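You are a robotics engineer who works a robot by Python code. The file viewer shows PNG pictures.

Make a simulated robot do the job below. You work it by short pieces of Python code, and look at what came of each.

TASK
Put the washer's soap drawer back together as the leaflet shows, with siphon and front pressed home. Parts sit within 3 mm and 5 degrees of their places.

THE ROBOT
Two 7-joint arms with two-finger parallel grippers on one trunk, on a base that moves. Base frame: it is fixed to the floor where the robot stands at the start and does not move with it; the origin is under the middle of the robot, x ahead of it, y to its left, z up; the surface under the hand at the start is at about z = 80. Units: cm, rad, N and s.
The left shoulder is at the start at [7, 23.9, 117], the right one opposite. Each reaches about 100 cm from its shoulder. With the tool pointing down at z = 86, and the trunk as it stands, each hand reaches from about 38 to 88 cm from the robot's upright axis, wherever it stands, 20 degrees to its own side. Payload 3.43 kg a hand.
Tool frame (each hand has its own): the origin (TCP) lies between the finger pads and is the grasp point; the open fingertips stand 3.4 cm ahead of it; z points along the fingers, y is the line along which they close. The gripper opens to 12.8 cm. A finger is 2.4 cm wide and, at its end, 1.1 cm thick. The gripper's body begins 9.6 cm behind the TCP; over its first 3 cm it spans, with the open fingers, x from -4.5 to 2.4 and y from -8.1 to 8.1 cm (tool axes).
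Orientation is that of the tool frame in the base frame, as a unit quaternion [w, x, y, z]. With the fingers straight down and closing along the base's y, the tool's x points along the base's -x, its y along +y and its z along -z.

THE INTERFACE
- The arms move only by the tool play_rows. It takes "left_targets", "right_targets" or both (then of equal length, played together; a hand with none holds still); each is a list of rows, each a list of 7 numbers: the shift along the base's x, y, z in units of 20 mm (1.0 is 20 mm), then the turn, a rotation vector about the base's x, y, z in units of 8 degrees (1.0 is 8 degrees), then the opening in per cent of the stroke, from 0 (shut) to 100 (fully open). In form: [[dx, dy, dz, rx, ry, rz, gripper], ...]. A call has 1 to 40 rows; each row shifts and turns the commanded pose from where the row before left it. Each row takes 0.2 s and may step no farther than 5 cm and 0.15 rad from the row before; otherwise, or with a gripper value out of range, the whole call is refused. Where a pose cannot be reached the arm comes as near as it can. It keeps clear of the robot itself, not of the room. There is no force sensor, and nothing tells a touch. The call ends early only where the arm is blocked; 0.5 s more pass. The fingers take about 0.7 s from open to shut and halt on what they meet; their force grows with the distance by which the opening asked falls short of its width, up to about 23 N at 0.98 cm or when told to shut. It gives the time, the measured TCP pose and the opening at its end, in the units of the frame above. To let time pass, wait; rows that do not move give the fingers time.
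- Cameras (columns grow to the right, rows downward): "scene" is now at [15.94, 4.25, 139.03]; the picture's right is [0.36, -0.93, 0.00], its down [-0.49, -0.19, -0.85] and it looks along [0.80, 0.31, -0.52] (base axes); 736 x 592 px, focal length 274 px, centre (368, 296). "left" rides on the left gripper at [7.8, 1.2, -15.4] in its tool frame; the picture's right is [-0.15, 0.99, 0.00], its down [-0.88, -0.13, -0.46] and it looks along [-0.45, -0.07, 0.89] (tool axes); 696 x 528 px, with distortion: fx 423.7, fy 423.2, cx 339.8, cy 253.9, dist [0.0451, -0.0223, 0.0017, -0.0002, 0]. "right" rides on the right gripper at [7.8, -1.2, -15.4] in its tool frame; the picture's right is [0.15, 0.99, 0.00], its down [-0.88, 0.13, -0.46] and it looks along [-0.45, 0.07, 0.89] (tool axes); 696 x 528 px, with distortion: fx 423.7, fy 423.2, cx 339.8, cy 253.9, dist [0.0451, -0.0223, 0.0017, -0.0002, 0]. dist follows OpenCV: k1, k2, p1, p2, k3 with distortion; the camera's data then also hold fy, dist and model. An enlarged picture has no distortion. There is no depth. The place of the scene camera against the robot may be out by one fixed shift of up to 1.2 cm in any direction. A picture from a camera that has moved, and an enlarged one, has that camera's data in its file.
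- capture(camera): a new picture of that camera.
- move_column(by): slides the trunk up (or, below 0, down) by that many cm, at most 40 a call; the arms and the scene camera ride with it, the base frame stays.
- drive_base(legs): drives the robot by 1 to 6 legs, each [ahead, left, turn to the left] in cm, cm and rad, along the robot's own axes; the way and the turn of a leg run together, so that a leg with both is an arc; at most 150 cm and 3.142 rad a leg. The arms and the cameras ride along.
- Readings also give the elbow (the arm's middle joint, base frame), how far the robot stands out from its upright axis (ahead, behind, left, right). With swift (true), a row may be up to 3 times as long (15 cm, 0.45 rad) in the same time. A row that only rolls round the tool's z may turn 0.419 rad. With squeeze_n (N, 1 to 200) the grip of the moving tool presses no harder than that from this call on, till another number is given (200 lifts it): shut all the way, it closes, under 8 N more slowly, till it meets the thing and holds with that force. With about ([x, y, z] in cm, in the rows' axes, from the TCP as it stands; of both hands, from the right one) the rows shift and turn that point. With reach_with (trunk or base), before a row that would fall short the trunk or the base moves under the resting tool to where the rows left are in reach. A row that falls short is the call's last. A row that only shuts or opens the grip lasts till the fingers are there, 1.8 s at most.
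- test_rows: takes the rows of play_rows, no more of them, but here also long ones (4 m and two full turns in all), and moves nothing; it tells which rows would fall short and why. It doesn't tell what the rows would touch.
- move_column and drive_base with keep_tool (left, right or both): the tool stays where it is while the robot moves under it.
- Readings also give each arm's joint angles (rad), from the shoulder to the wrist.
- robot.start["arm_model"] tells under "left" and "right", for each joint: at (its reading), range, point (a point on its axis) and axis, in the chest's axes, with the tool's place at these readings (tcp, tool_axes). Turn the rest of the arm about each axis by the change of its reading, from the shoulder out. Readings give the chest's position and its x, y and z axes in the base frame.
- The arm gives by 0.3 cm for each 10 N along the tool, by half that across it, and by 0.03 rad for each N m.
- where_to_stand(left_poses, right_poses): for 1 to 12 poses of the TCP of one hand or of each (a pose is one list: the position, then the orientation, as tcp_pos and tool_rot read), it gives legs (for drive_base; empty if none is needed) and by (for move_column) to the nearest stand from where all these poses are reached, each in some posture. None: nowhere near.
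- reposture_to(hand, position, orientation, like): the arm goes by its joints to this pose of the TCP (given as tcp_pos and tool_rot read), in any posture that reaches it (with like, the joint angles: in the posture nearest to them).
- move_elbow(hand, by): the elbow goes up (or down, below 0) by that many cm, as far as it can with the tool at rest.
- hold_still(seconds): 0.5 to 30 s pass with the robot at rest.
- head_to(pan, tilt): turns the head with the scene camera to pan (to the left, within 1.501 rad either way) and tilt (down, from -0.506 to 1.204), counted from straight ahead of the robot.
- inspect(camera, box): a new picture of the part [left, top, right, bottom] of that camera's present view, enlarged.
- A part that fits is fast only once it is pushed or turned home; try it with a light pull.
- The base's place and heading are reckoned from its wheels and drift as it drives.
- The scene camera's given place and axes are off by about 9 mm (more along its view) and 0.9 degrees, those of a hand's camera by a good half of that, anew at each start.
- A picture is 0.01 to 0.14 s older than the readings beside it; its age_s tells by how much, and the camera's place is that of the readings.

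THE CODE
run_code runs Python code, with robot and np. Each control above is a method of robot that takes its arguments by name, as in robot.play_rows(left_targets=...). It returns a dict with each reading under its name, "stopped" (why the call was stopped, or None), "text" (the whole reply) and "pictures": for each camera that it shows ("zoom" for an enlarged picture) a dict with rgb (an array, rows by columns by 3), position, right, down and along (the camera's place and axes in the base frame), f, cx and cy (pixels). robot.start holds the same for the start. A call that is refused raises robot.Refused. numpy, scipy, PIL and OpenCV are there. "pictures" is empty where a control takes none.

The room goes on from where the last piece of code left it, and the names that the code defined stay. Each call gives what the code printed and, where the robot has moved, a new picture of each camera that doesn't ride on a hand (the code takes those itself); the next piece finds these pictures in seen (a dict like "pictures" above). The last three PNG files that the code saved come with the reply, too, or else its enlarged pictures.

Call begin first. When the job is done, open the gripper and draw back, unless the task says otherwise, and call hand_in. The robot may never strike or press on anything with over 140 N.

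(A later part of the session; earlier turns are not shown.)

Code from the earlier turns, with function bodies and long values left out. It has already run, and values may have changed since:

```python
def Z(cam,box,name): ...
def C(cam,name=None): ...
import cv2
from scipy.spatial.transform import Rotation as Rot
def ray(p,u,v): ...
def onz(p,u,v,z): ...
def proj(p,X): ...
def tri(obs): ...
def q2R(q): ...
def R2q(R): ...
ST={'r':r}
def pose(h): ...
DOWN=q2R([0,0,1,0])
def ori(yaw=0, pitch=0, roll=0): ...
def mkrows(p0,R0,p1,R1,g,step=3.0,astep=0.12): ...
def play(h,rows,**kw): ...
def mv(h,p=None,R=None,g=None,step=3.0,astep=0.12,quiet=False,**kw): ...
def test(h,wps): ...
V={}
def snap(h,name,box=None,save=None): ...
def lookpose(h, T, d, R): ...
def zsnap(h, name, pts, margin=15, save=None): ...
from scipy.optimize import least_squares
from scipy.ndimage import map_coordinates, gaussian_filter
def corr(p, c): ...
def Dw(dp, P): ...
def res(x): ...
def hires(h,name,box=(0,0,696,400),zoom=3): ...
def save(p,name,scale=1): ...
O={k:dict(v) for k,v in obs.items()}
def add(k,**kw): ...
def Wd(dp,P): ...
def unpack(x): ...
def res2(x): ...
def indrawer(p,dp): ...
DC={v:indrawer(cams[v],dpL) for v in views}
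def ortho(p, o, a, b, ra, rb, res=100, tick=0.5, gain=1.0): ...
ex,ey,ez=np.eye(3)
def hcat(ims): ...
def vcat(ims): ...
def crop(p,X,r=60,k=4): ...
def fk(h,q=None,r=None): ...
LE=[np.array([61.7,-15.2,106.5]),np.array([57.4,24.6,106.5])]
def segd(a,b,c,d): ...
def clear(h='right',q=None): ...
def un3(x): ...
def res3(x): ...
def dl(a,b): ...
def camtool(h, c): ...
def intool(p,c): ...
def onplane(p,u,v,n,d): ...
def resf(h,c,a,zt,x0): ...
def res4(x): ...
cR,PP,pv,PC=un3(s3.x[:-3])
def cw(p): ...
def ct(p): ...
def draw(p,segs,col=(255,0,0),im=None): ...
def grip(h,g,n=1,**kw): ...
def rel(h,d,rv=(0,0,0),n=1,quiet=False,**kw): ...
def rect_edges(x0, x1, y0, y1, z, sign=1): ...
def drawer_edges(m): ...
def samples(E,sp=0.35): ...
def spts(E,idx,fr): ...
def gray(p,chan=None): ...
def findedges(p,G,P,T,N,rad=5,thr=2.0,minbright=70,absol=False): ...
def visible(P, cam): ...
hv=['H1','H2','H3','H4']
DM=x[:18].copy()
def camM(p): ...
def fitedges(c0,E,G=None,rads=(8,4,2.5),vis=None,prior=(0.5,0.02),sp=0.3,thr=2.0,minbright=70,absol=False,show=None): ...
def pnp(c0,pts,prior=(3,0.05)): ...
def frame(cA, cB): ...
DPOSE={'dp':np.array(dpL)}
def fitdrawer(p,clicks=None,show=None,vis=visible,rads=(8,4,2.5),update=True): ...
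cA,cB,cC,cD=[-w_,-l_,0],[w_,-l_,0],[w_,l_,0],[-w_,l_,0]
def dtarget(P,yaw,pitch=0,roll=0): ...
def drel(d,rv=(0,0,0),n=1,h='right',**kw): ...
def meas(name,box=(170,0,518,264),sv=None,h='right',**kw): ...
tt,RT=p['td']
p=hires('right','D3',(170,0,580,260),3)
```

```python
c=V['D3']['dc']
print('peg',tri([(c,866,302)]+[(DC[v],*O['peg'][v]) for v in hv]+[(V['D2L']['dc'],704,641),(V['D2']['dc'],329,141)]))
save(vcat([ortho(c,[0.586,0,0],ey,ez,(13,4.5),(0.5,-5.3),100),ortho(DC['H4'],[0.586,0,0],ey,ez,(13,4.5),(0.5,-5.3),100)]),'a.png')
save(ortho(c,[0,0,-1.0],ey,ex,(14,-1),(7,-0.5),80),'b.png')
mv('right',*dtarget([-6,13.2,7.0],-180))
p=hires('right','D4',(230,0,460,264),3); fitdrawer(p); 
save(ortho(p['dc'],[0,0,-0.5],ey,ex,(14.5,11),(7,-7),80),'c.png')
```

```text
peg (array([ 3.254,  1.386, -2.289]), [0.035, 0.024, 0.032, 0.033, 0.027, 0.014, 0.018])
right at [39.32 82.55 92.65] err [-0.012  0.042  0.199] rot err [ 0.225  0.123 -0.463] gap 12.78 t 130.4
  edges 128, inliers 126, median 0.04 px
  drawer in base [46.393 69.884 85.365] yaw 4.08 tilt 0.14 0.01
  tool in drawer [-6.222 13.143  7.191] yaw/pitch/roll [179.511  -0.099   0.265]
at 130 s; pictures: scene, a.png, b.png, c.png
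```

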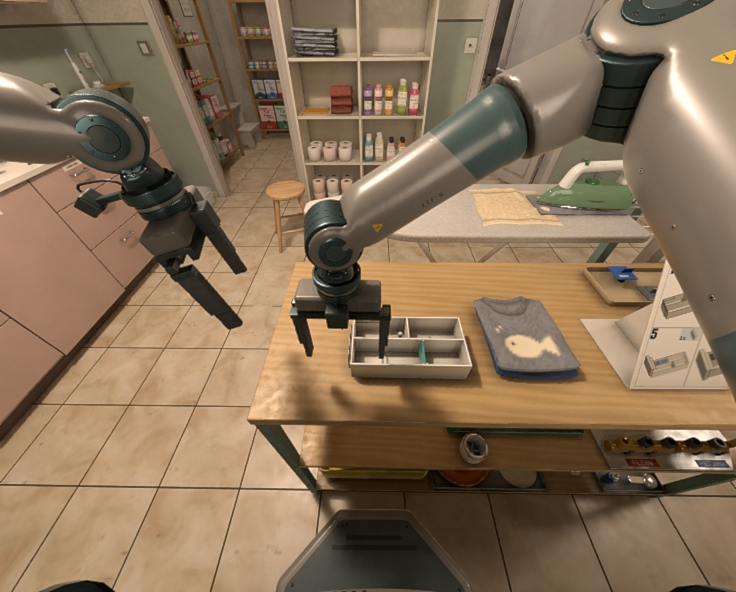

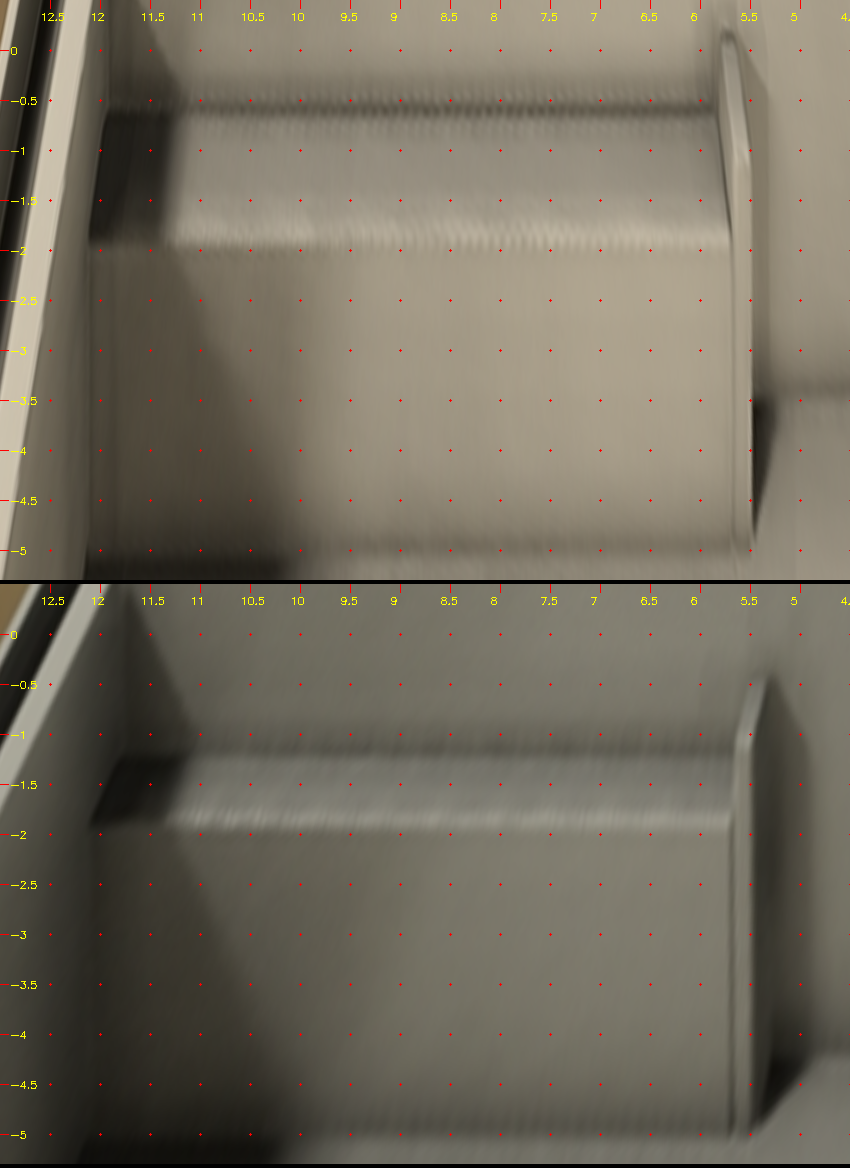

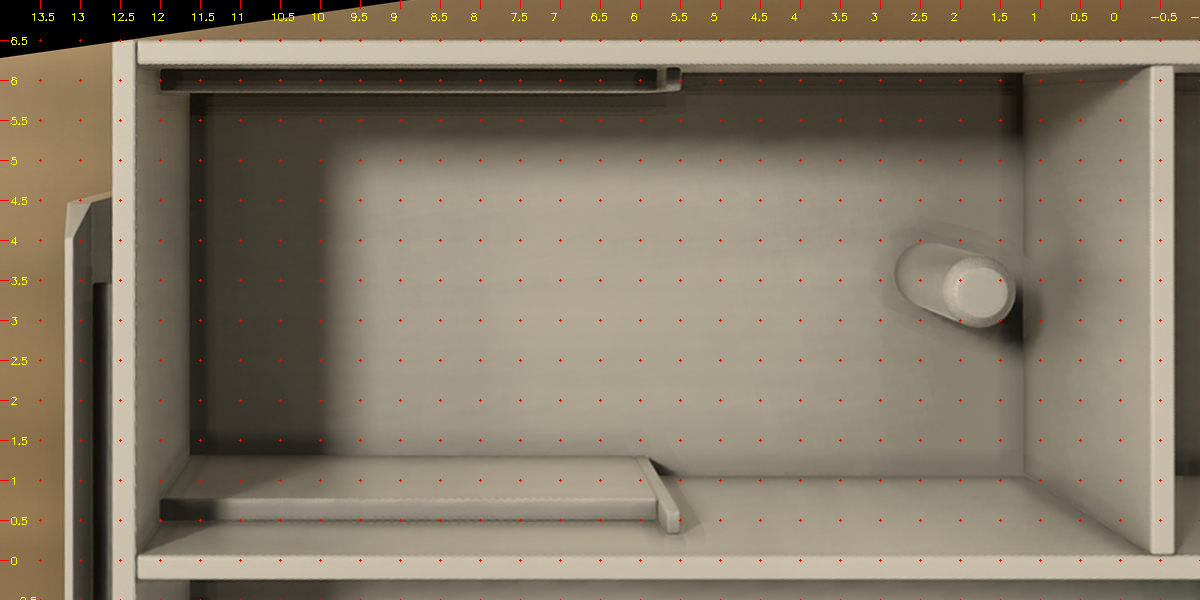

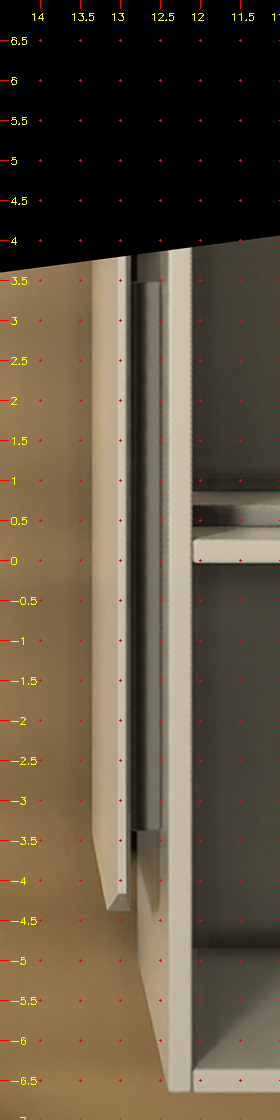

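```python
def rframe(P):
    x,y,th=ST['r']['robot x, y, heading']; return Rot.from_euler('z',th).apply(P)+np.array([x,y,0])
def heading(): return np.degrees(ST['r']['robot x, y, heading'][2])
def drive_to(x,y,th):
    x0,y0,t0=ST['r']['robot x, y, heading']; d=Rot.from_euler('z',-t0).apply([x-x0,y-y0,0])
    r=robot.drive_base(legs=[[float(d[0]),float(d[1]),float(th-t0)]]); ST['r']=r; print('base',r['robot x, y, heading'],r['stopped']); return r
mv('left',rframe([44,46,116]),ori(-40))
mv('right',rframe([46,0,104]),ori(-175))
mv('right',rframe([52,-12,118]),ori(-85))
drive_to(2.3,12,0.1)
mv('right',[77.8,10,116],ori(-85)); clear()
mv('right',[77.8,9,97],ori(-85)); clear()
p=hires('right','S1',(200,0,500,380),3); save(p,'a.png')
```

```text
left at [ 34.77 122.   115.88] err [-0.228 -0.296 -0.12 ] rot err [-0.176  0.186 -0.348] gap 12.79 t 132.8
right at [ 41.48  76.88 104.1 ] err [0.137 0.187 0.1  ] rot err [-0.099 -0.348  0.158] gap 12.78 t 134.5
right at [ 48.28  65.07 118.09] err [-0.174 -0.247  0.09 ] rot err [-0.401 -0.099 -0.056] gap 12.78 t 138.8
base [1.65, 11.37, 0.076] None
right at [ 78.09   9.75 115.9 ] err [ 0.29 -0.25 -0.1 ] rot err [-0.007  0.162  0.19 ] gap 12.78 t 144.9
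axis distances to leaflet top {'upper': np.float64(26.7), 'fore': np.float64(26.6), 'wrist': np.float64(20.9), 'cam': np.float64(30.5)} elbow [ 50.892  -9.329 131.237] wrist [ 77.668   9.529 139.638]
right at [77.79  8.95 97.16] err [-0.01 -0.05  0.16] rot err [ 0.246 -0.07  -0.38 ] gap 12.78 t 146.8
axis distances to leaflet top {'upper': np.float64(17.8), 'fore': np.float64(15.2), 'wrist': np.float64(18.1), 'cam': np.float64(18.1)} elbow [ 52.934 -14.825 122.028] wrist [ 77.183   8.712 120.975]
at 147 s; pictures: scene, a.png
```

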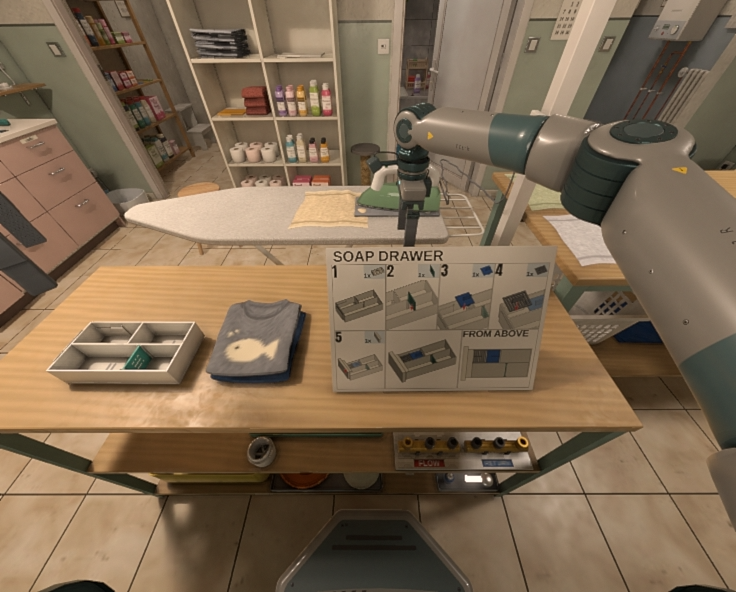

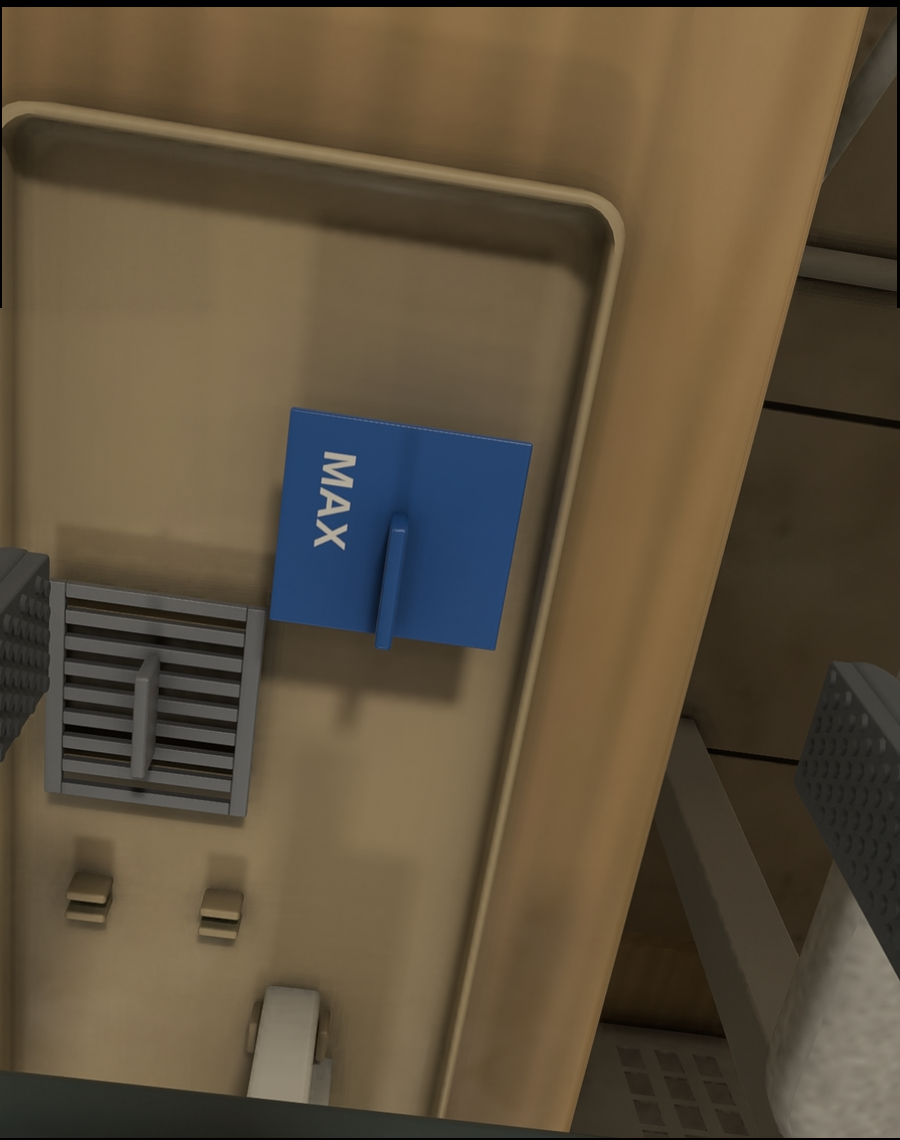

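```python
def trayfit(p,clicks):
    c=cw(p); P=np.array([PP[k] for k in clicks]); U=np.array(list(clicks.values()),float); o=np.array([75,0,0])
    f=lambda x,P:Rot.from_euler('z',x[3]).apply(np.array(P)-o)+o+x[:3]
    so=least_squares(lambda x:np.r_[(proj(c,f(x,P))-U).ravel(),x[2]/0.1],np.zeros(4))
    print('tray shift',so.x[:3],'yaw',np.degrees(so.x[3]),'max res',abs(so.fun).max())
    return (lambda P:f(so.x,P)),np.degrees(so.x[3])
TF,tyaw=trayfit(V['S1'],dict(Smm=(271,619),Smp=(291,410),Spp=(531,445),Spm=(495,649),Gpp=(266,610),Gpm=(244,817),Gmm=(45,792),Stm=(382,649),Stp=(399,531)))
# siphon frame: origin mid rear top edge, y toward the front
So=(PP['Smm']+PP['Spm'])/2; sy=(PP['Smp']+PP['Spp'])/2-So; sy/=np.linalg.norm(sy); sx=np.cross(sy,ez); sx/=np.linalg.norm(sx); sz=np.cross(sx,sy)
SR=np.stack([sx,sy,sz],1); print(So,SR)
print('tab',(PP['Stm']-So)@SR,(PP['Stp']-So)@SR)
def tubesegs(y0,r,h):
    a=np.linspace(0,2*np.pi,40); 
    return [So+(np.stack([r*np.cos(a),y0+r*np.sin(a),0*a+z],1))@SR.T for z in(-h,)]
# silhouette points of the tube's foot
foot={'P6':[(440,404),(418,410),(463,412)],'P5':[(445,325),(424,333),(466,334)],'P4':[(352,874),(335,882),(370,882)],'P1':[(1063,522),(1068,505),(1067,538)],'P3':[(357,212),(350,195),(352,228)]}
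def rf(x):
    o=[]
    for v,L in foot.items():
        for uv in L:
            X=(onplane(PC[v],*uv,sz,So@sz-x[3])-So)@SR; o.append(np.hypot(X[0]-x[0],X[1]-x[1])-x[2])
    return np.array(o)
so=least_squares(rf,[0,1.3,0.8,3.3]); print(so.x,so.fun)
save(hcat([crop(dict(PC[v],rgb=draw(PC[v],tubesegs(*so.x[1:]))),So+[0,1.3,-2.5],80,2) for v in foot]),'a.png')
```

```text
tray shift [-0.744 -1.416 -0.076] yaw -0.6681590159671921 max res 1.689154946664928
[77.943  7.122 83.729] [[ 0.996 -0.089 -0.003]
 [ 0.089  0.996  0.032]
 [-0.    -0.032  0.999]]
tab [0.004 0.198 1.578] [0.002 3.109 1.564]
[-0.     1.058  0.737  3.286] [ 0.006  0.016  0.01   0.008  0.014  0.005 -0.037 -0.035 -0.029 -0.038  0.011  0.009  0.019  0.021  0.02 ]
at 147 s; pictures: a.png
```

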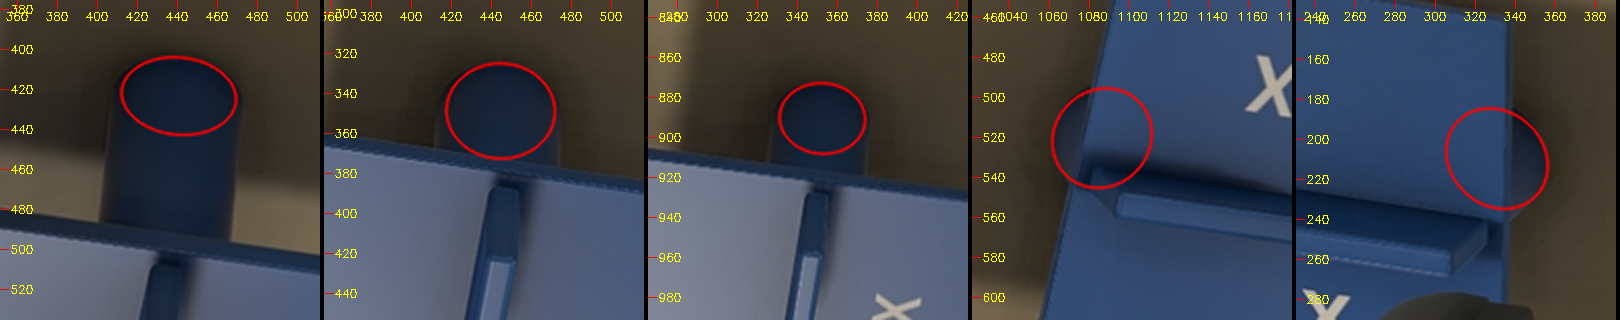

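```python
LE0=[a.copy() for a in LE]
Rz_=Rot.from_euler('z',tyaw,degrees=True)
Rg=Rz_*Rot.from_matrix(np.stack([sy,sx,-sz],1))
Pg=TF(So+SR@np.array([0,1.7,3.6])); print(Pg)
mv('right',Pg+[0,0,4],Rg,g=20); clear()
p=snap('right','S2',[230,110,450,330],save='a.png')
q=ct(p); tcp,R=pose('right')
print('tab expected in tool',R.inv().apply(TF(PP['Stm'])-tcp),R.inv().apply(TF(PP['Stp'])-tcp))
save(draw(cw(p),[TF([PP[k] for k in('Smm','Smp','Spp','Spm','Smm')]),TF([PP['Stm'],PP['Stp']])]),'a.png')
```

```text
[77.141  7.479 87.197]
right at [76.96  7.66 90.91] err [-0.181  0.181 -0.287] rot err [0.026 0.239 0.339] gap 2.6 t 148.0
axis distances to leaflet top {'upper': np.float64(15.2), 'fore': np.float64(10.9), 'wrist': np.float64(17.2), 'cam': np.float64(16.2)} elbow [ 53.128 -15.869 118.996] wrist [ 76.42    8.269 114.76 ]
tab expected in tool [-1.583  0.184  5.737] [1.327 0.199 5.754]
at 148 s; pictures: scene, a.png
```

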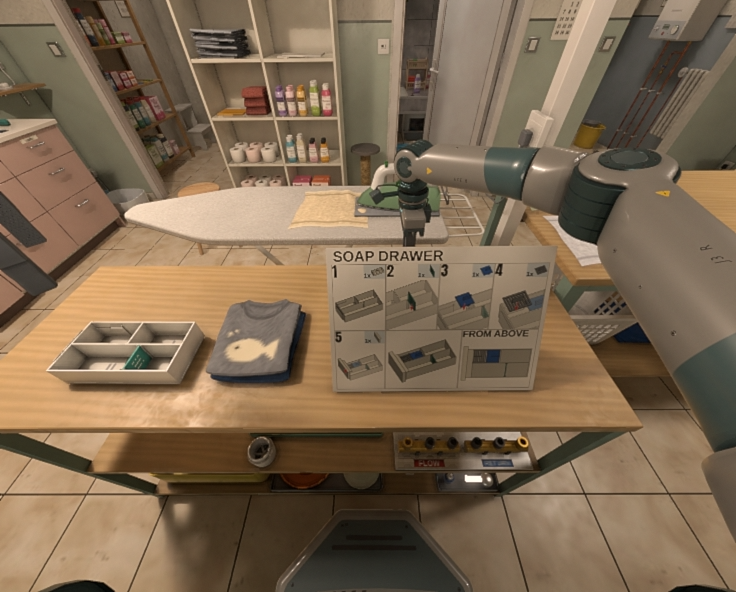

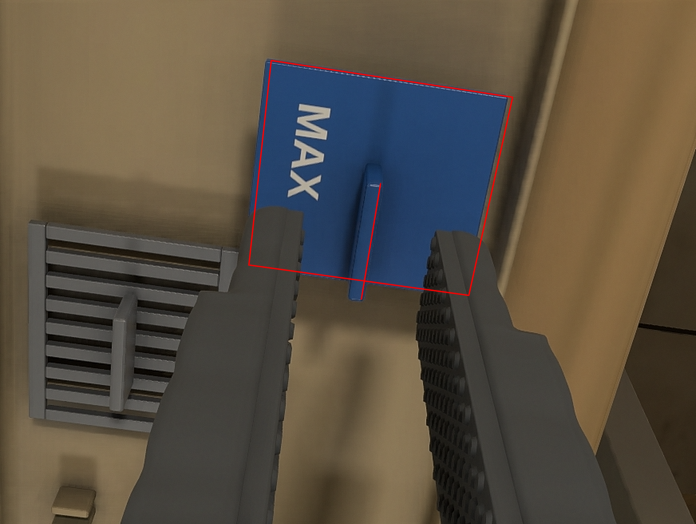

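```python
def xform(p,t,R):
    # camera expressed in a frame whose pose is (t,R) in the camera's present frame
    q=dict(p); Ri=R.inv(); q['position']=Ri.apply(p['position']-t)
    for k in('right','down','along'): q[k]=Ri.apply(p[k])
    return q
SE=rect_edges(-2.818,2.818,0,5.11,0,1)
def fitpart(p,E,t0,R0,chan,clicks=None,show=None,rads=(8,4,2.5),prior=(0.3,0.02),minbright=-999,thr=2.0,**kw):
    # (t0,R0): guess of the part in the tool frame
    c0=xform(ct(p),t0,R0)
    if clicks: c0=pnp(c0,clicks,prior)
    c=fitedges(c0,E,G=gray(p,chan),rads=rads,prior=prior,sp=0.1,minbright=minbright,show=show,thr=thr,**kw)
    t,R=frame(c,ct(p)); return t,R,c
def tool_of(Pw,Rw):
    tcp,R=pose('right'); return R.inv().apply(Pw-tcp),R.inv()*Rw
RSn=Rot.from_matrix(np.array([[0,1,0],[1,0,0],[0,0,-1]]))  # nominal siphon axes in the tool frame
def showS(t,R): print('  part origin in tool',t,'turn from nominal (tool axes, deg)',np.degrees((R*RSn.inv()).as_rotvec()))
ST['r']=robot.move_elbow(hand='right',by=6); clear()
p=snap('right','S2',[230,110,450,330],save='b.png')
t,R,c=fitpart(p,SE,*tool_of(TF(So),Rz_*Rot.from_matrix(SR)),[-1,0,1],show='b.png'); showS(t,R)
tcp,RT=pose('right')
d=RT.apply(t-np.array([-1.7,0,3.6+0.6])); print(d)
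rel('right',d,n=4); clear()
p=snap('right','S3',[230,110,450,330],save='a.png')
t,R,c=fitpart(p,SE,np.array([-1.7,0,4.2]),R,[-1,0,1],show='a.png'); showS(t,R)
```

```text
axis distances to leaflet top {'upper': np.float64(20.8), 'fore': np.float64(14.2), 'wrist': np.float64(17.2), 'cam': np.float64(16.2)} elbow [ 52.6   -13.423 125.365] wrist [ 76.459   8.088 114.819]
  edges 163, inliers 161, median 0.03 px
  part origin in tool [-1.788  0.1    6.913] turn from nominal (tool axes, deg) [ 0.844 -2.024  0.618]
[ 0.103 -0.157 -2.71 ]
right at [77.04  7.5  88.24] moved [ 0.07 -0.12 -2.64] turned [-0.155 -0.171 -0.159] gap 2.6 t 150.7
axis distances to leaflet top {'upper': np.float64(19.3), 'fore': np.float64(12.3), 'wrist': np.float64(17.3), 'cam': np.float64(16.3)} elbow [ 52.894 -13.23  123.759] wrist [ 76.575   8.021 112.327]
  edges 161, inliers 159, median 0.01 px
  part origin in tool [-1.678  0.035  4.455] turn from nominal (tool axes, deg) [ 0.291 -2.059  0.503]
at 151 s; pictures: scene, b.png, a.png
```

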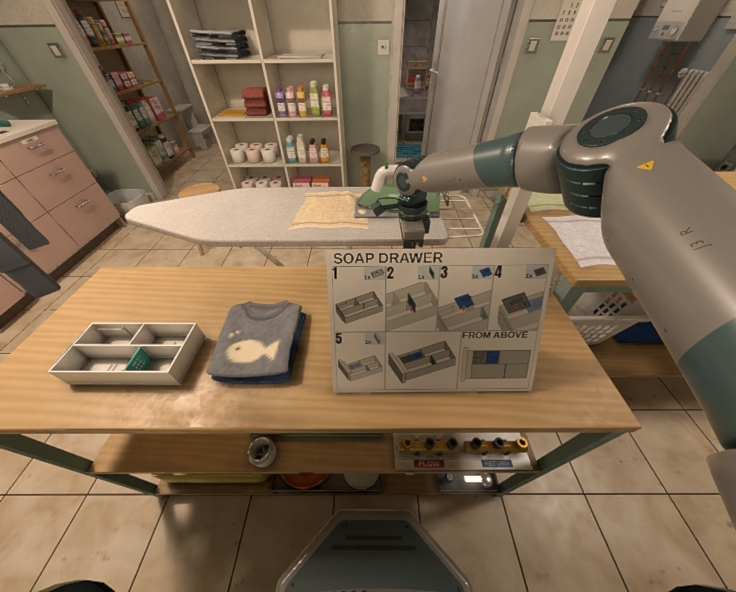

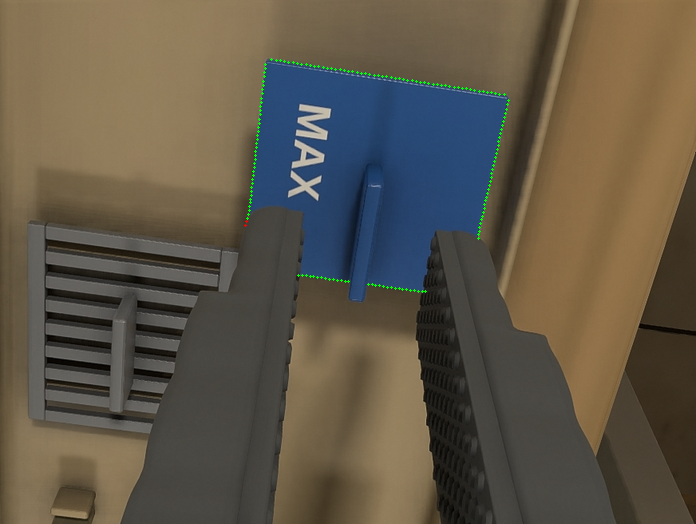

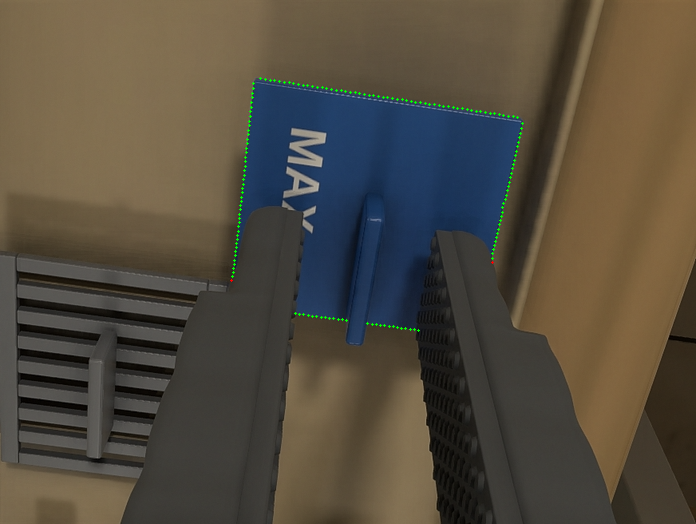

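```python
SE[1]=([-2.818,5.11,-0.25],[2.818,5.11,-0.25],-ey)
t,R,c=fitpart(p,SE,t,RSn,[-1,0,1]); showS(t,R)
tcp,RT=pose('right')
rel('right',RT.apply(t-np.array([-1.7,0,3.62])),n=3)
p=snap('right','S4',[230,110,450,330],save='a.png')
t,R,c=fitpart(p,SE,np.array([-1.7,0,3.62]),RSn,[-1,0,1]); showS(t,R)
grip('right',8); grip('right',0,2)
p=snap('right','S5',[230,110,450,330],save='a.png')
t,R,c=fitpart(p,SE,t,RSn,[-1,0,1]); showS(t,R)
rel('right',RT.apply([0,0,-1.5]),n=5)
p=snap('right','S6',[230,110,450,330],save='b.png')
t,R,c=fitpart(p,SE,t,RSn,[-1,0,1]); showS(t,R)
```

```text
edges 160, inliers 158, median 0.02 px
  part origin in tool [-1.728  0.036  4.555] turn from nominal (tool axes, deg) [ 0.088 -0.479  0.468]
right at [77.03  7.32 87.51] moved [-0.01 -0.18 -0.73] turned [0.    0.003 0.162] gap 2.6 t 151.7
  edges 160, inliers 158, median 0.03 px
  part origin in tool [-1.625  0.039  3.66 ] turn from nominal (tool axes, deg) [-0.185 -0.475  0.419]
gap 1.02 t 152.3
gap 0.31 t 153.1
  edges 164, inliers 164, median 0.02 px
  part origin in tool [-1.605 -0.031  3.574] turn from nominal (tool axes, deg) [-0.095 -0.445  0.025]
right at [77.    7.53 88.8 ] moved [0.04 0.08 1.33] turned [0. 0. 0.] gap 0.31 t 154.6
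  edges 164, inliers 164, median 0.01 px
  part origin in tool [-1.605 -0.034  3.572] turn from nominal (tool axes, deg) [-0.005 -0.447  0.033]
at 155 s; pictures: scene, a.png, b.png
```

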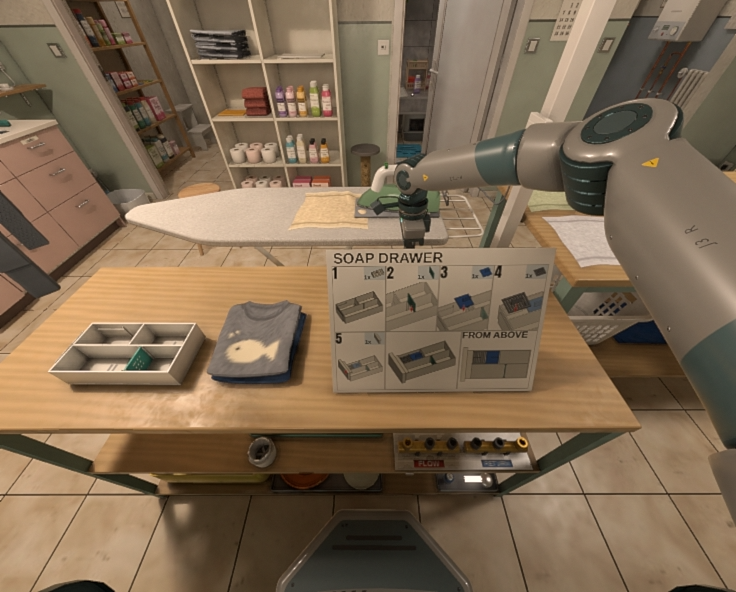

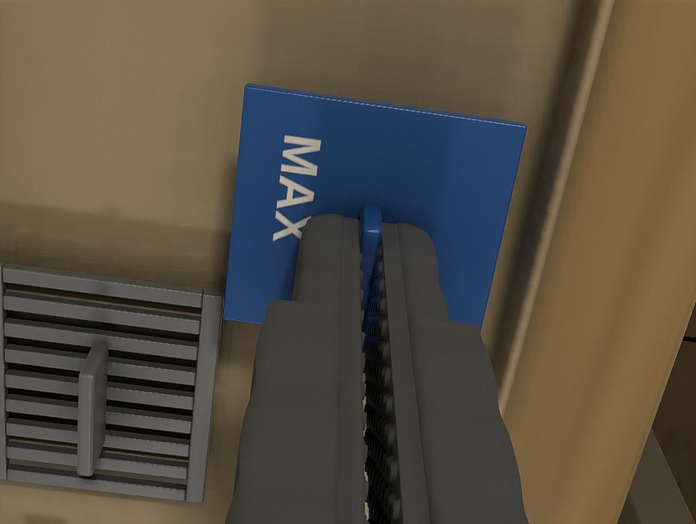

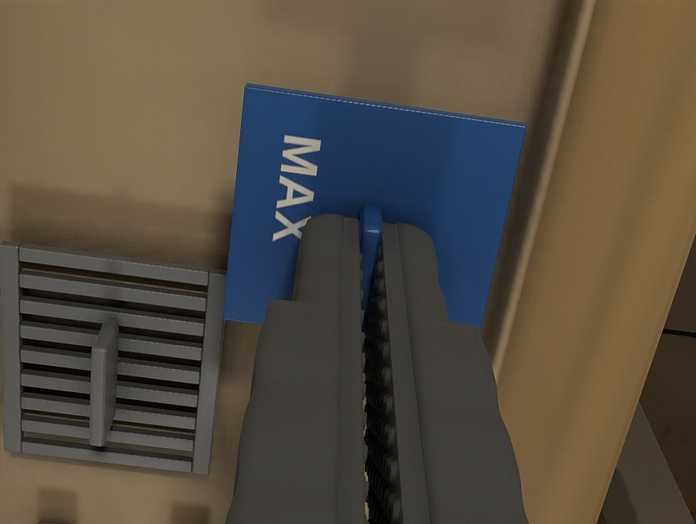

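```python
rel('right',RT.apply([0,0,-4]),n=5)
mv('right',[77,7.5,118],ori(-85)); clear()
mv('right',rframe([52,-10,118]),ori(-85))
drive_to(-4.4,72.3,0.095)
mv('right',*dtarget([3.24,1.8,14],-90))
p=hires('right','S7',(130,0,560,380),2); save(p,'a.png')
t,R,c=fitpart(p,SE,t,RSn,[-1,0,1]); showS(t,R)
```

```text
right at [76.92  7.55 92.84] moved [-0.08  0.02  4.04] turned [0. 0. 0.] gap 0.31 t 156.1
right at [ 77.05   7.39 117.94] err [ 0.05 -0.11 -0.06] rot err [-0.253  0.232 -0.38 ] gap 0.31 t 158.6
axis distances to leaflet top {'upper': np.float64(32.8), 'fore': np.float64(32.1), 'wrist': np.float64(21.0), 'cam': np.float64(31.8)} elbow [ 48.615 -11.182 136.882] wrist [ 76.576   7.106 142.06 ]
right at [ 54.64   5.42 118.28] err [0.391 0.083 0.28 ] rot err [ 0.331 -0.148 -0.056] gap 0.31 t 160.8
base [-4.14, 71.09, 0.068] None
right at [49.66 71.65 99.46] err [ 0.163 -0.26   0.074] rot err [-0.006  0.162  0.379] gap 0.31 t 166.8
  edges 164, inliers 164, median 0.01 px
  part origin in tool [-1.616 -0.034  3.601] turn from nominal (tool axes, deg) [ 0.198  0.    -0.023]
at 167 s; pictures: scene, a.png
```

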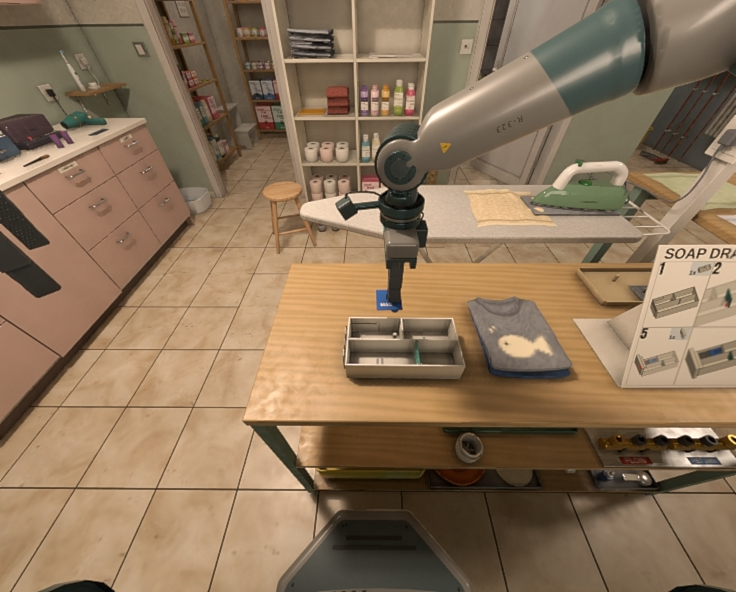

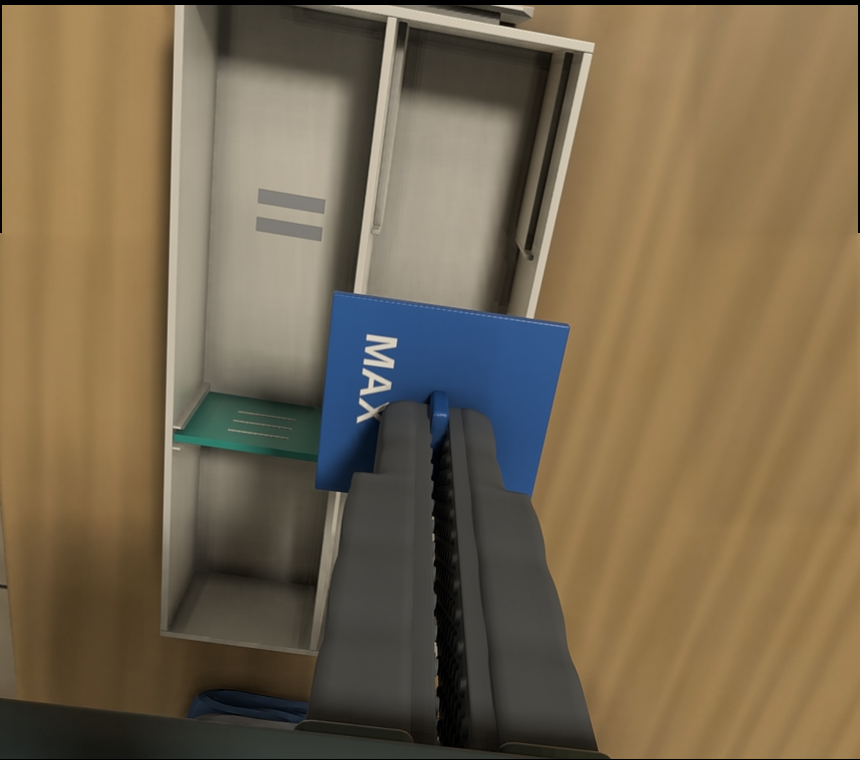

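```python
tS=np.array([-1.61,-0.034,3.59])
c=fitdrawer(V['S7'],[(cA,(160,634)),(cC,(594,44)),([-4.382,5.798,-5.03],(259,188)),([-1.758,4.183,-5.03],(322,241)),([0.15,12.16,0],(393,17))])
mv('right',*dtarget([3.27,1.82,9],-90)); p=meas('m',box=(130,0,560,330))
mv('left',[42,102,104],ori(-70,-10))
mv('left',*dtarget([3.0,21,10],-90,-27))
def servo(P,yaw,n=2,box=(130,0,560,330),sv=None,pitch=0,roll=0,rot=True,**kw):
    tt,RT=V['m']['td']; rv=np.degrees((ori(yaw,pitch,roll)*RT.inv()).as_rotvec()) if rot else (0,0,0)
    drel(np.array(P)-tt,rv,n=n,quiet=True); return meas('m',box=box,sv=sv,**kw)
p=meas('m',box=(130,0,560,330))
p=servo([3.27,1.82,5.6],-90,n=4,sv='a.png')
pL=hires('left','SL',(200,80,500,380),3); fitdrawer(pL,update=False,rads=(20,8,4,2.5)); save(pL,'b.png')
```

```text
pnp residual 0.55
  edges 417, inliers 391, median 0.20 px
  drawer in base [46.962 69.183 85.495] yaw 3.45 tilt -0.14 -0.02
  tool in drawer [ 2.957  2.532 13.786] yaw/pitch/roll [-88.987   0.272  -0.069]
right at [50.07 71.23 94.1 ] err [-0.046  0.034 -0.4  ] rot err [-0.074 -0.245 -0.05 ] gap 0.31 t 167.8
  edges 276, inliers 205, median 0.30 px
  drawer in base [46.958 69.516 85.925] yaw 4.40 tilt 0.27 -3.26
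  tool in drawer [3.04  1.094 8.274] yaw/pitch/roll [-91.099  -0.833   3.047]
left at [ 42.01 101.96 104.01] err [ 0.01 -0.04  0.01] rot err [0.021 0.039 0.032] gap 12.79 t 170.1
left at [48.48 90.59 95.99] err [ 0.143 -0.091  0.154] rot err [0.087 0.019 0.174] gap 12.79 t 172.1
  edges 286, inliers 280, median 0.21 px
  drawer in base [46.834 69.102 85.455] yaw 3.31 tilt -0.30 0.17
  tool in drawer [3.281 2.044 8.619] yaw/pitch/roll [-90.008  -0.021  -0.324]
  edges 246, inliers 172, median 0.37 px
  drawer in base [47.002 69.6   86.016] yaw 4.49 tilt 1.03 -3.38
  tool in drawer [2.902 0.917 5.482] yaw/pitch/roll [-91.224  -1.529   3.508]
  edges 555, inliers 549, median 0.25 px
  drawer in base [46.876 69.136 85.927] yaw 3.44 tilt -0.14 -0.24
  tool in drawer [ 2.871 21.151 10.067] yaw/pitch/roll [-88.885  -0.536 -26.764]
at 174 s; pictures: scene, a.png, b.png
```

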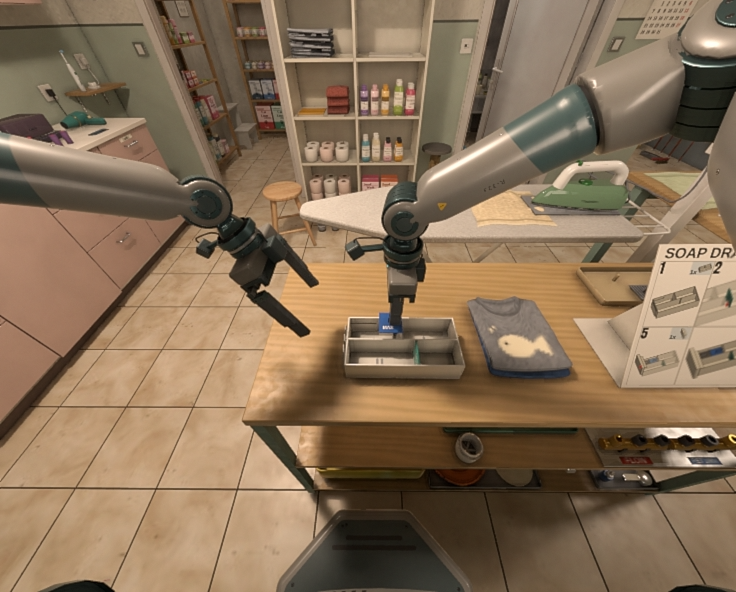

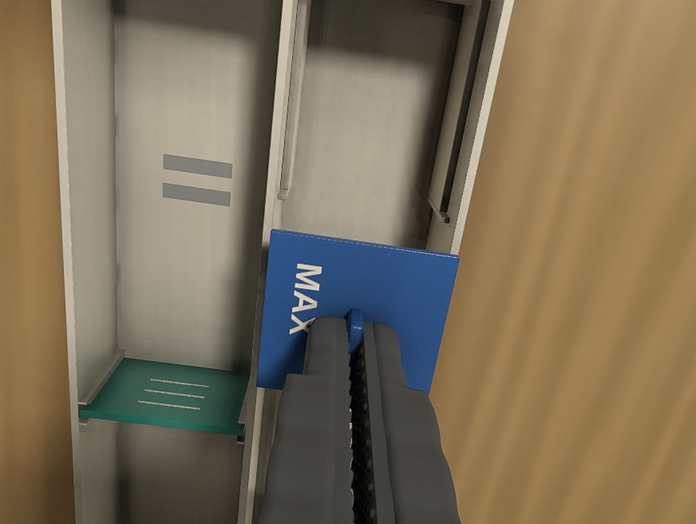

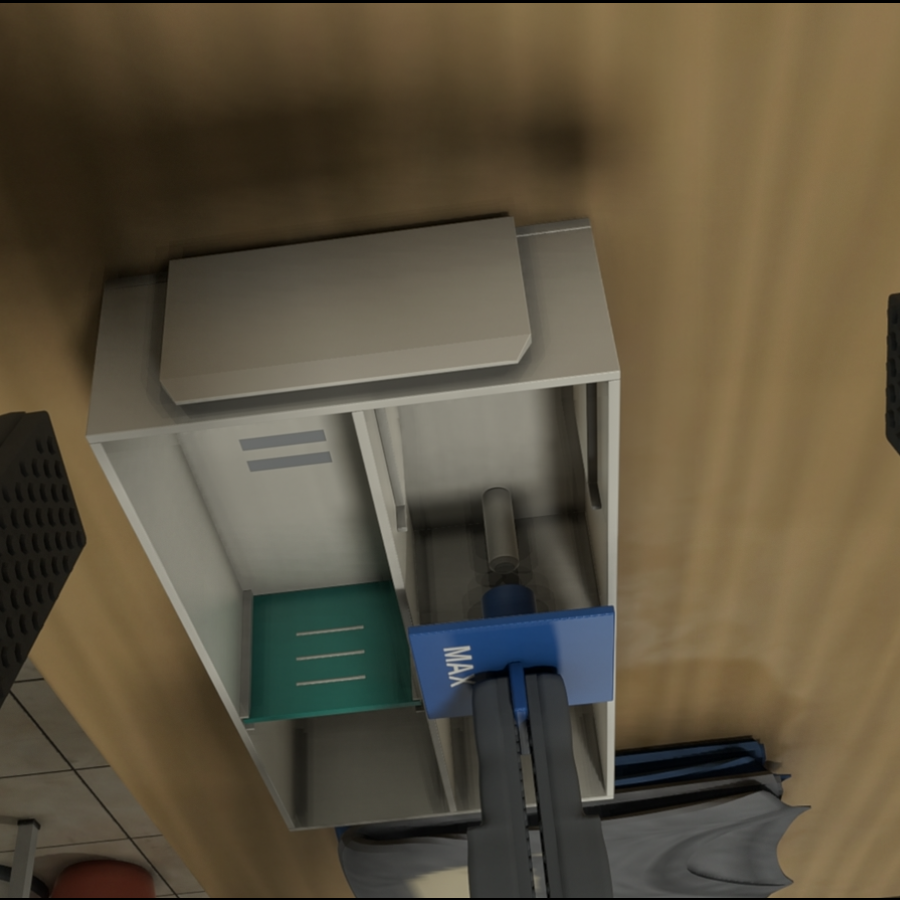

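```python
def occl(p,extra=None):
    im=p['rgb'].astype(int); m=((im[...,2]-im[...,0])>12)|((im[...,1]-im[...,0])>18)
    m=m.astype(np.uint8)
    h=p['hand']; g=max(ST['r'][h+'_finger_gap'],0)/2; q=ct(p)
    for s_ in(1,-1):
        pts=[[x,s_*y,z] for x in(-1.4,1.4) for y,z in[(g,3.45),(g+1.2,3.45),(g+1.75,0.8),(g+2,-4),(g+2.2,-9.6),(g,-9.6)]]
        cv2.fillConvexPoly(m,cv2.convexHull(proj(q,pts).astype(np.int32)),1)
    for pts in (extra or []): cv2.fillConvexPoly(m,cv2.convexHull(proj(q,pts).astype(np.int32)),1)
    return cv2.dilate(m,np.ones((13,13),np.uint8))>0
def fitedges(c0,E,G=None,rads=(8,4,2.5),vis=None,prior=(0.5,0.02),sp=0.3,thr=2.0,minbright=70,absol=False,show=None,mask=None,cref=None):
    G=gray(c0) if G is None else G
    idx,fr=samples(E,sp); P,T,N=spts(E,idx,fr); x=np.zeros(6); cref=c0 if cref is None else cref
    pr_=np.array([prior[0]]*3+(list(prior[1]) if np.ndim(prior[1]) else [prior[1]]*3))
    def pri(c): return np.r_[c['position']-cref['position'],Rot.from_matrix(camM(c)@camM(cref).T).as_rotvec()]/pr_
    for rad in rads:
        c_=corr(c0,x); q,n,ok,st=findedges(c_,G,P,T,N,rad,thr,minbright,absol)
        if vis is not None: ok&=vis(P,c_['position'])
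        if mask is not None:
            for uv in(q,proj(c_,P)): ok&=map_coordinates(mask.astype(np.uint8),[uv[:,1],uv[:,0]],order=0,cval=1)==0
        fs=max(0.5,rad/3)
        def f(x):
            c=corr(c0,x); r_=np.sum((proj(c,P[ok])-q[ok])*n[ok],1)
            return np.r_[np.sign(r_)*fs*np.sqrt(np.log1p((r_/fs)**2))/max(1,rad/3),pri(c)]
        so=least_squares(f,x); x=so.x
    c_=corr(c0,x); r_=np.sum((proj(c_,P[ok])-q[ok])*n[ok],1)
    print('  edges %d, inliers %d, median %.2f px'%(len(r_),(abs(r_)<0.8).sum(),np.median(abs(r_))))
    if show:
        im=c0['rgb'].copy()
        for uv,e in zip(q[ok],r_): cv2.circle(im,tuple(np.round(uv).astype(int)),1,(0,255,0) if abs(e)<0.8 else (255,0,0),-1)
        save(im,show)
    return c_
EXTRA={'right':None,'left':None}
def fitdrawer(p,clicks=None,show=None,vis=visible,rads=(10,5,2.5,2),update=True):
    cr=indrawer(cw(p),DPOSE['dp']); c0=cr
    if clicks: c0=pnp(c0,clicks,(3,0.02))
    c=fitedges(c0,drawer_edges(DM),vis=vis,show=show,rads=rads,mask=occl(p,EXTRA[p['hand']]),prior=(3 if clicks else 0.5,(0.003,0.003,0.03 if clicks else 0.01)),cref=cr)
    t,R=frame(c,cw(p)); e=R.as_euler('zyx')
    tt,RT=frame(ct(p),c)
    print('  drawer in base',t,'yaw %.2f tilt %.2f %.2f'%tuple(np.degrees(e)),'| tool in drawer',tt,np.degrees((RT*DOWN.inv()).as_euler('zyx')))
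    if update and max(abs(e[1:]))<0.015:
        a=np.array([tt[0],tt[1],0]); DPOSE['dp']=np.r_[t+R.apply(a)-Rot.from_euler('z',e[0]).apply(a),e[0]]
    p['dc']=c; p['td']=(tt,RT)
    return c
DPOSE['dp']=np.array([46.88,69.13,85.46,np.radians(3.4)])
fitdrawer(V['m'],show='a.png')
tt,RT=V['m']['td']; to=tt+RT.apply(tS); print('plate origin',to,'tube foot',tt+RT.apply(tS+[1.18,0,3.29]))
cl=pL['dc']
print('left rays',[tri([(cl,*a),(V['m']['dc'],*b)]) for a,b in[((409,632),(272,231)),((614,612),(459,257)),((427,718),(256,386))]])
a_=np.linspace(0,2*np.pi,40); tf=tt+RT.apply(tS+[1.18,0,3.29])
im=draw(cl,[[to+RT.apply([y,x,0]) for x,y in[(-2.818,0),(2.818,0),(2.818,5.11),(-2.818,5.11),(-2.818,0)]],tf+np.stack([.83*np.cos(a_),.83*np.sin(a_),0*a_],1),np.array([3.245,1.39,-2.28])+np.stack([.3*np.cos(a_),.3*np.sin(a_),0*a_],1)])
save(im[460:760,370:670],'b.png',3)
```

```text
edges 229, inliers 225, median 0.23 px
  drawer in base [46.773 69.164 85.482] yaw 3.30 tilt -0.16 0.02 | tool in drawer [3.269 1.711 5.879] [-90.111  -0.074   0.218]
plate origin [3.237 0.115 2.283] tube foot [ 3.243  1.308 -1.003]
left rays [(array([0.449, 5.164, 2.092]), [0.012, 0.012]), (array([6.059, 5.191, 2.189]), [0.007, 0.007]), (array([0.385, 0.053, 2.119]), [0.029, 0.029])]
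at 174 s; pictures: a.png, b.png
```

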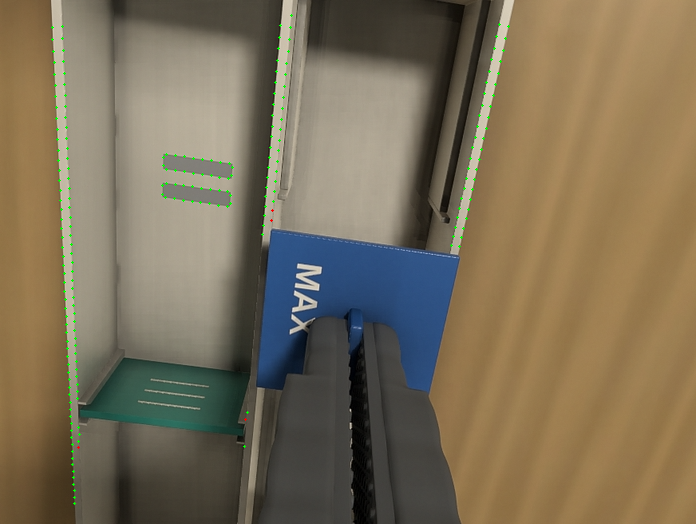

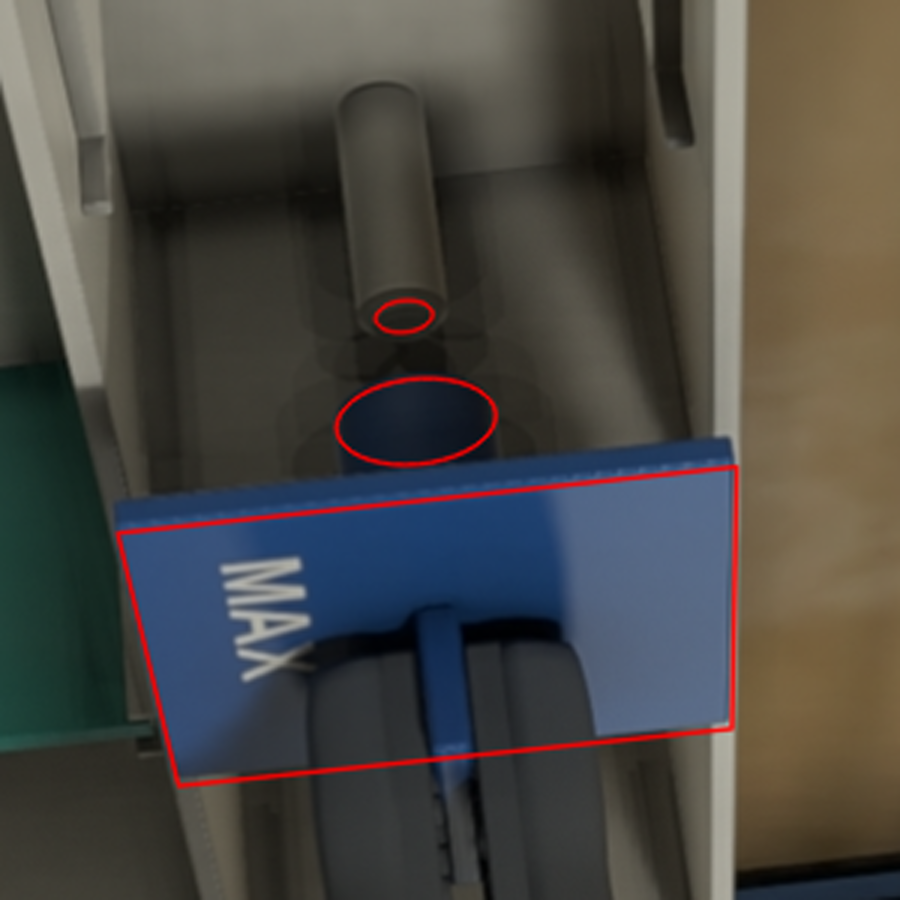

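```python
p=servo([3.27,1.83,5.0],-90,n=3)
p=servo([3.27,1.83,4.9],-90,n=1,rot=False)
p=servo([3.27,1.83,4.0],-90,n=4,rot=False,sv='a.png')
t,R,c=fitpart(p,SE,tS,RSn,[-1,0,1]); showS(t,R)
snap('left','mL',[300,200,440,330],save='b.png')
```

```text
edges 225, inliers 224, median 0.21 px
  drawer in base [46.887 69.061 85.47 ] yaw 3.31 tilt -0.16 0.04 | tool in drawer [3.198 1.923 5.052] [-90.055  -0.164   0.192]
  edges 242, inliers 242, median 0.24 px
  drawer in base [47.01  69.12  85.448] yaw 3.28 tilt -0.15 0.08 | tool in drawer [3.248 1.903 4.836] [-90.067  -0.038   0.196]
  edges 247, inliers 246, median 0.24 px
  drawer in base [46.967 69.022 85.377] yaw 3.19 tilt -0.14 -0.10 | tool in drawer [3.303 1.818 4.019] [-89.945  -0.029   0.17 ]
  edges 165, inliers 163, median 0.05 px
  part origin in tool [-1.622 -0.032  3.605] turn from nominal (tool axes, deg) [ 0.232  0.026 -0.063]
at 177 s; pictures: scene, a.png, b.png
```

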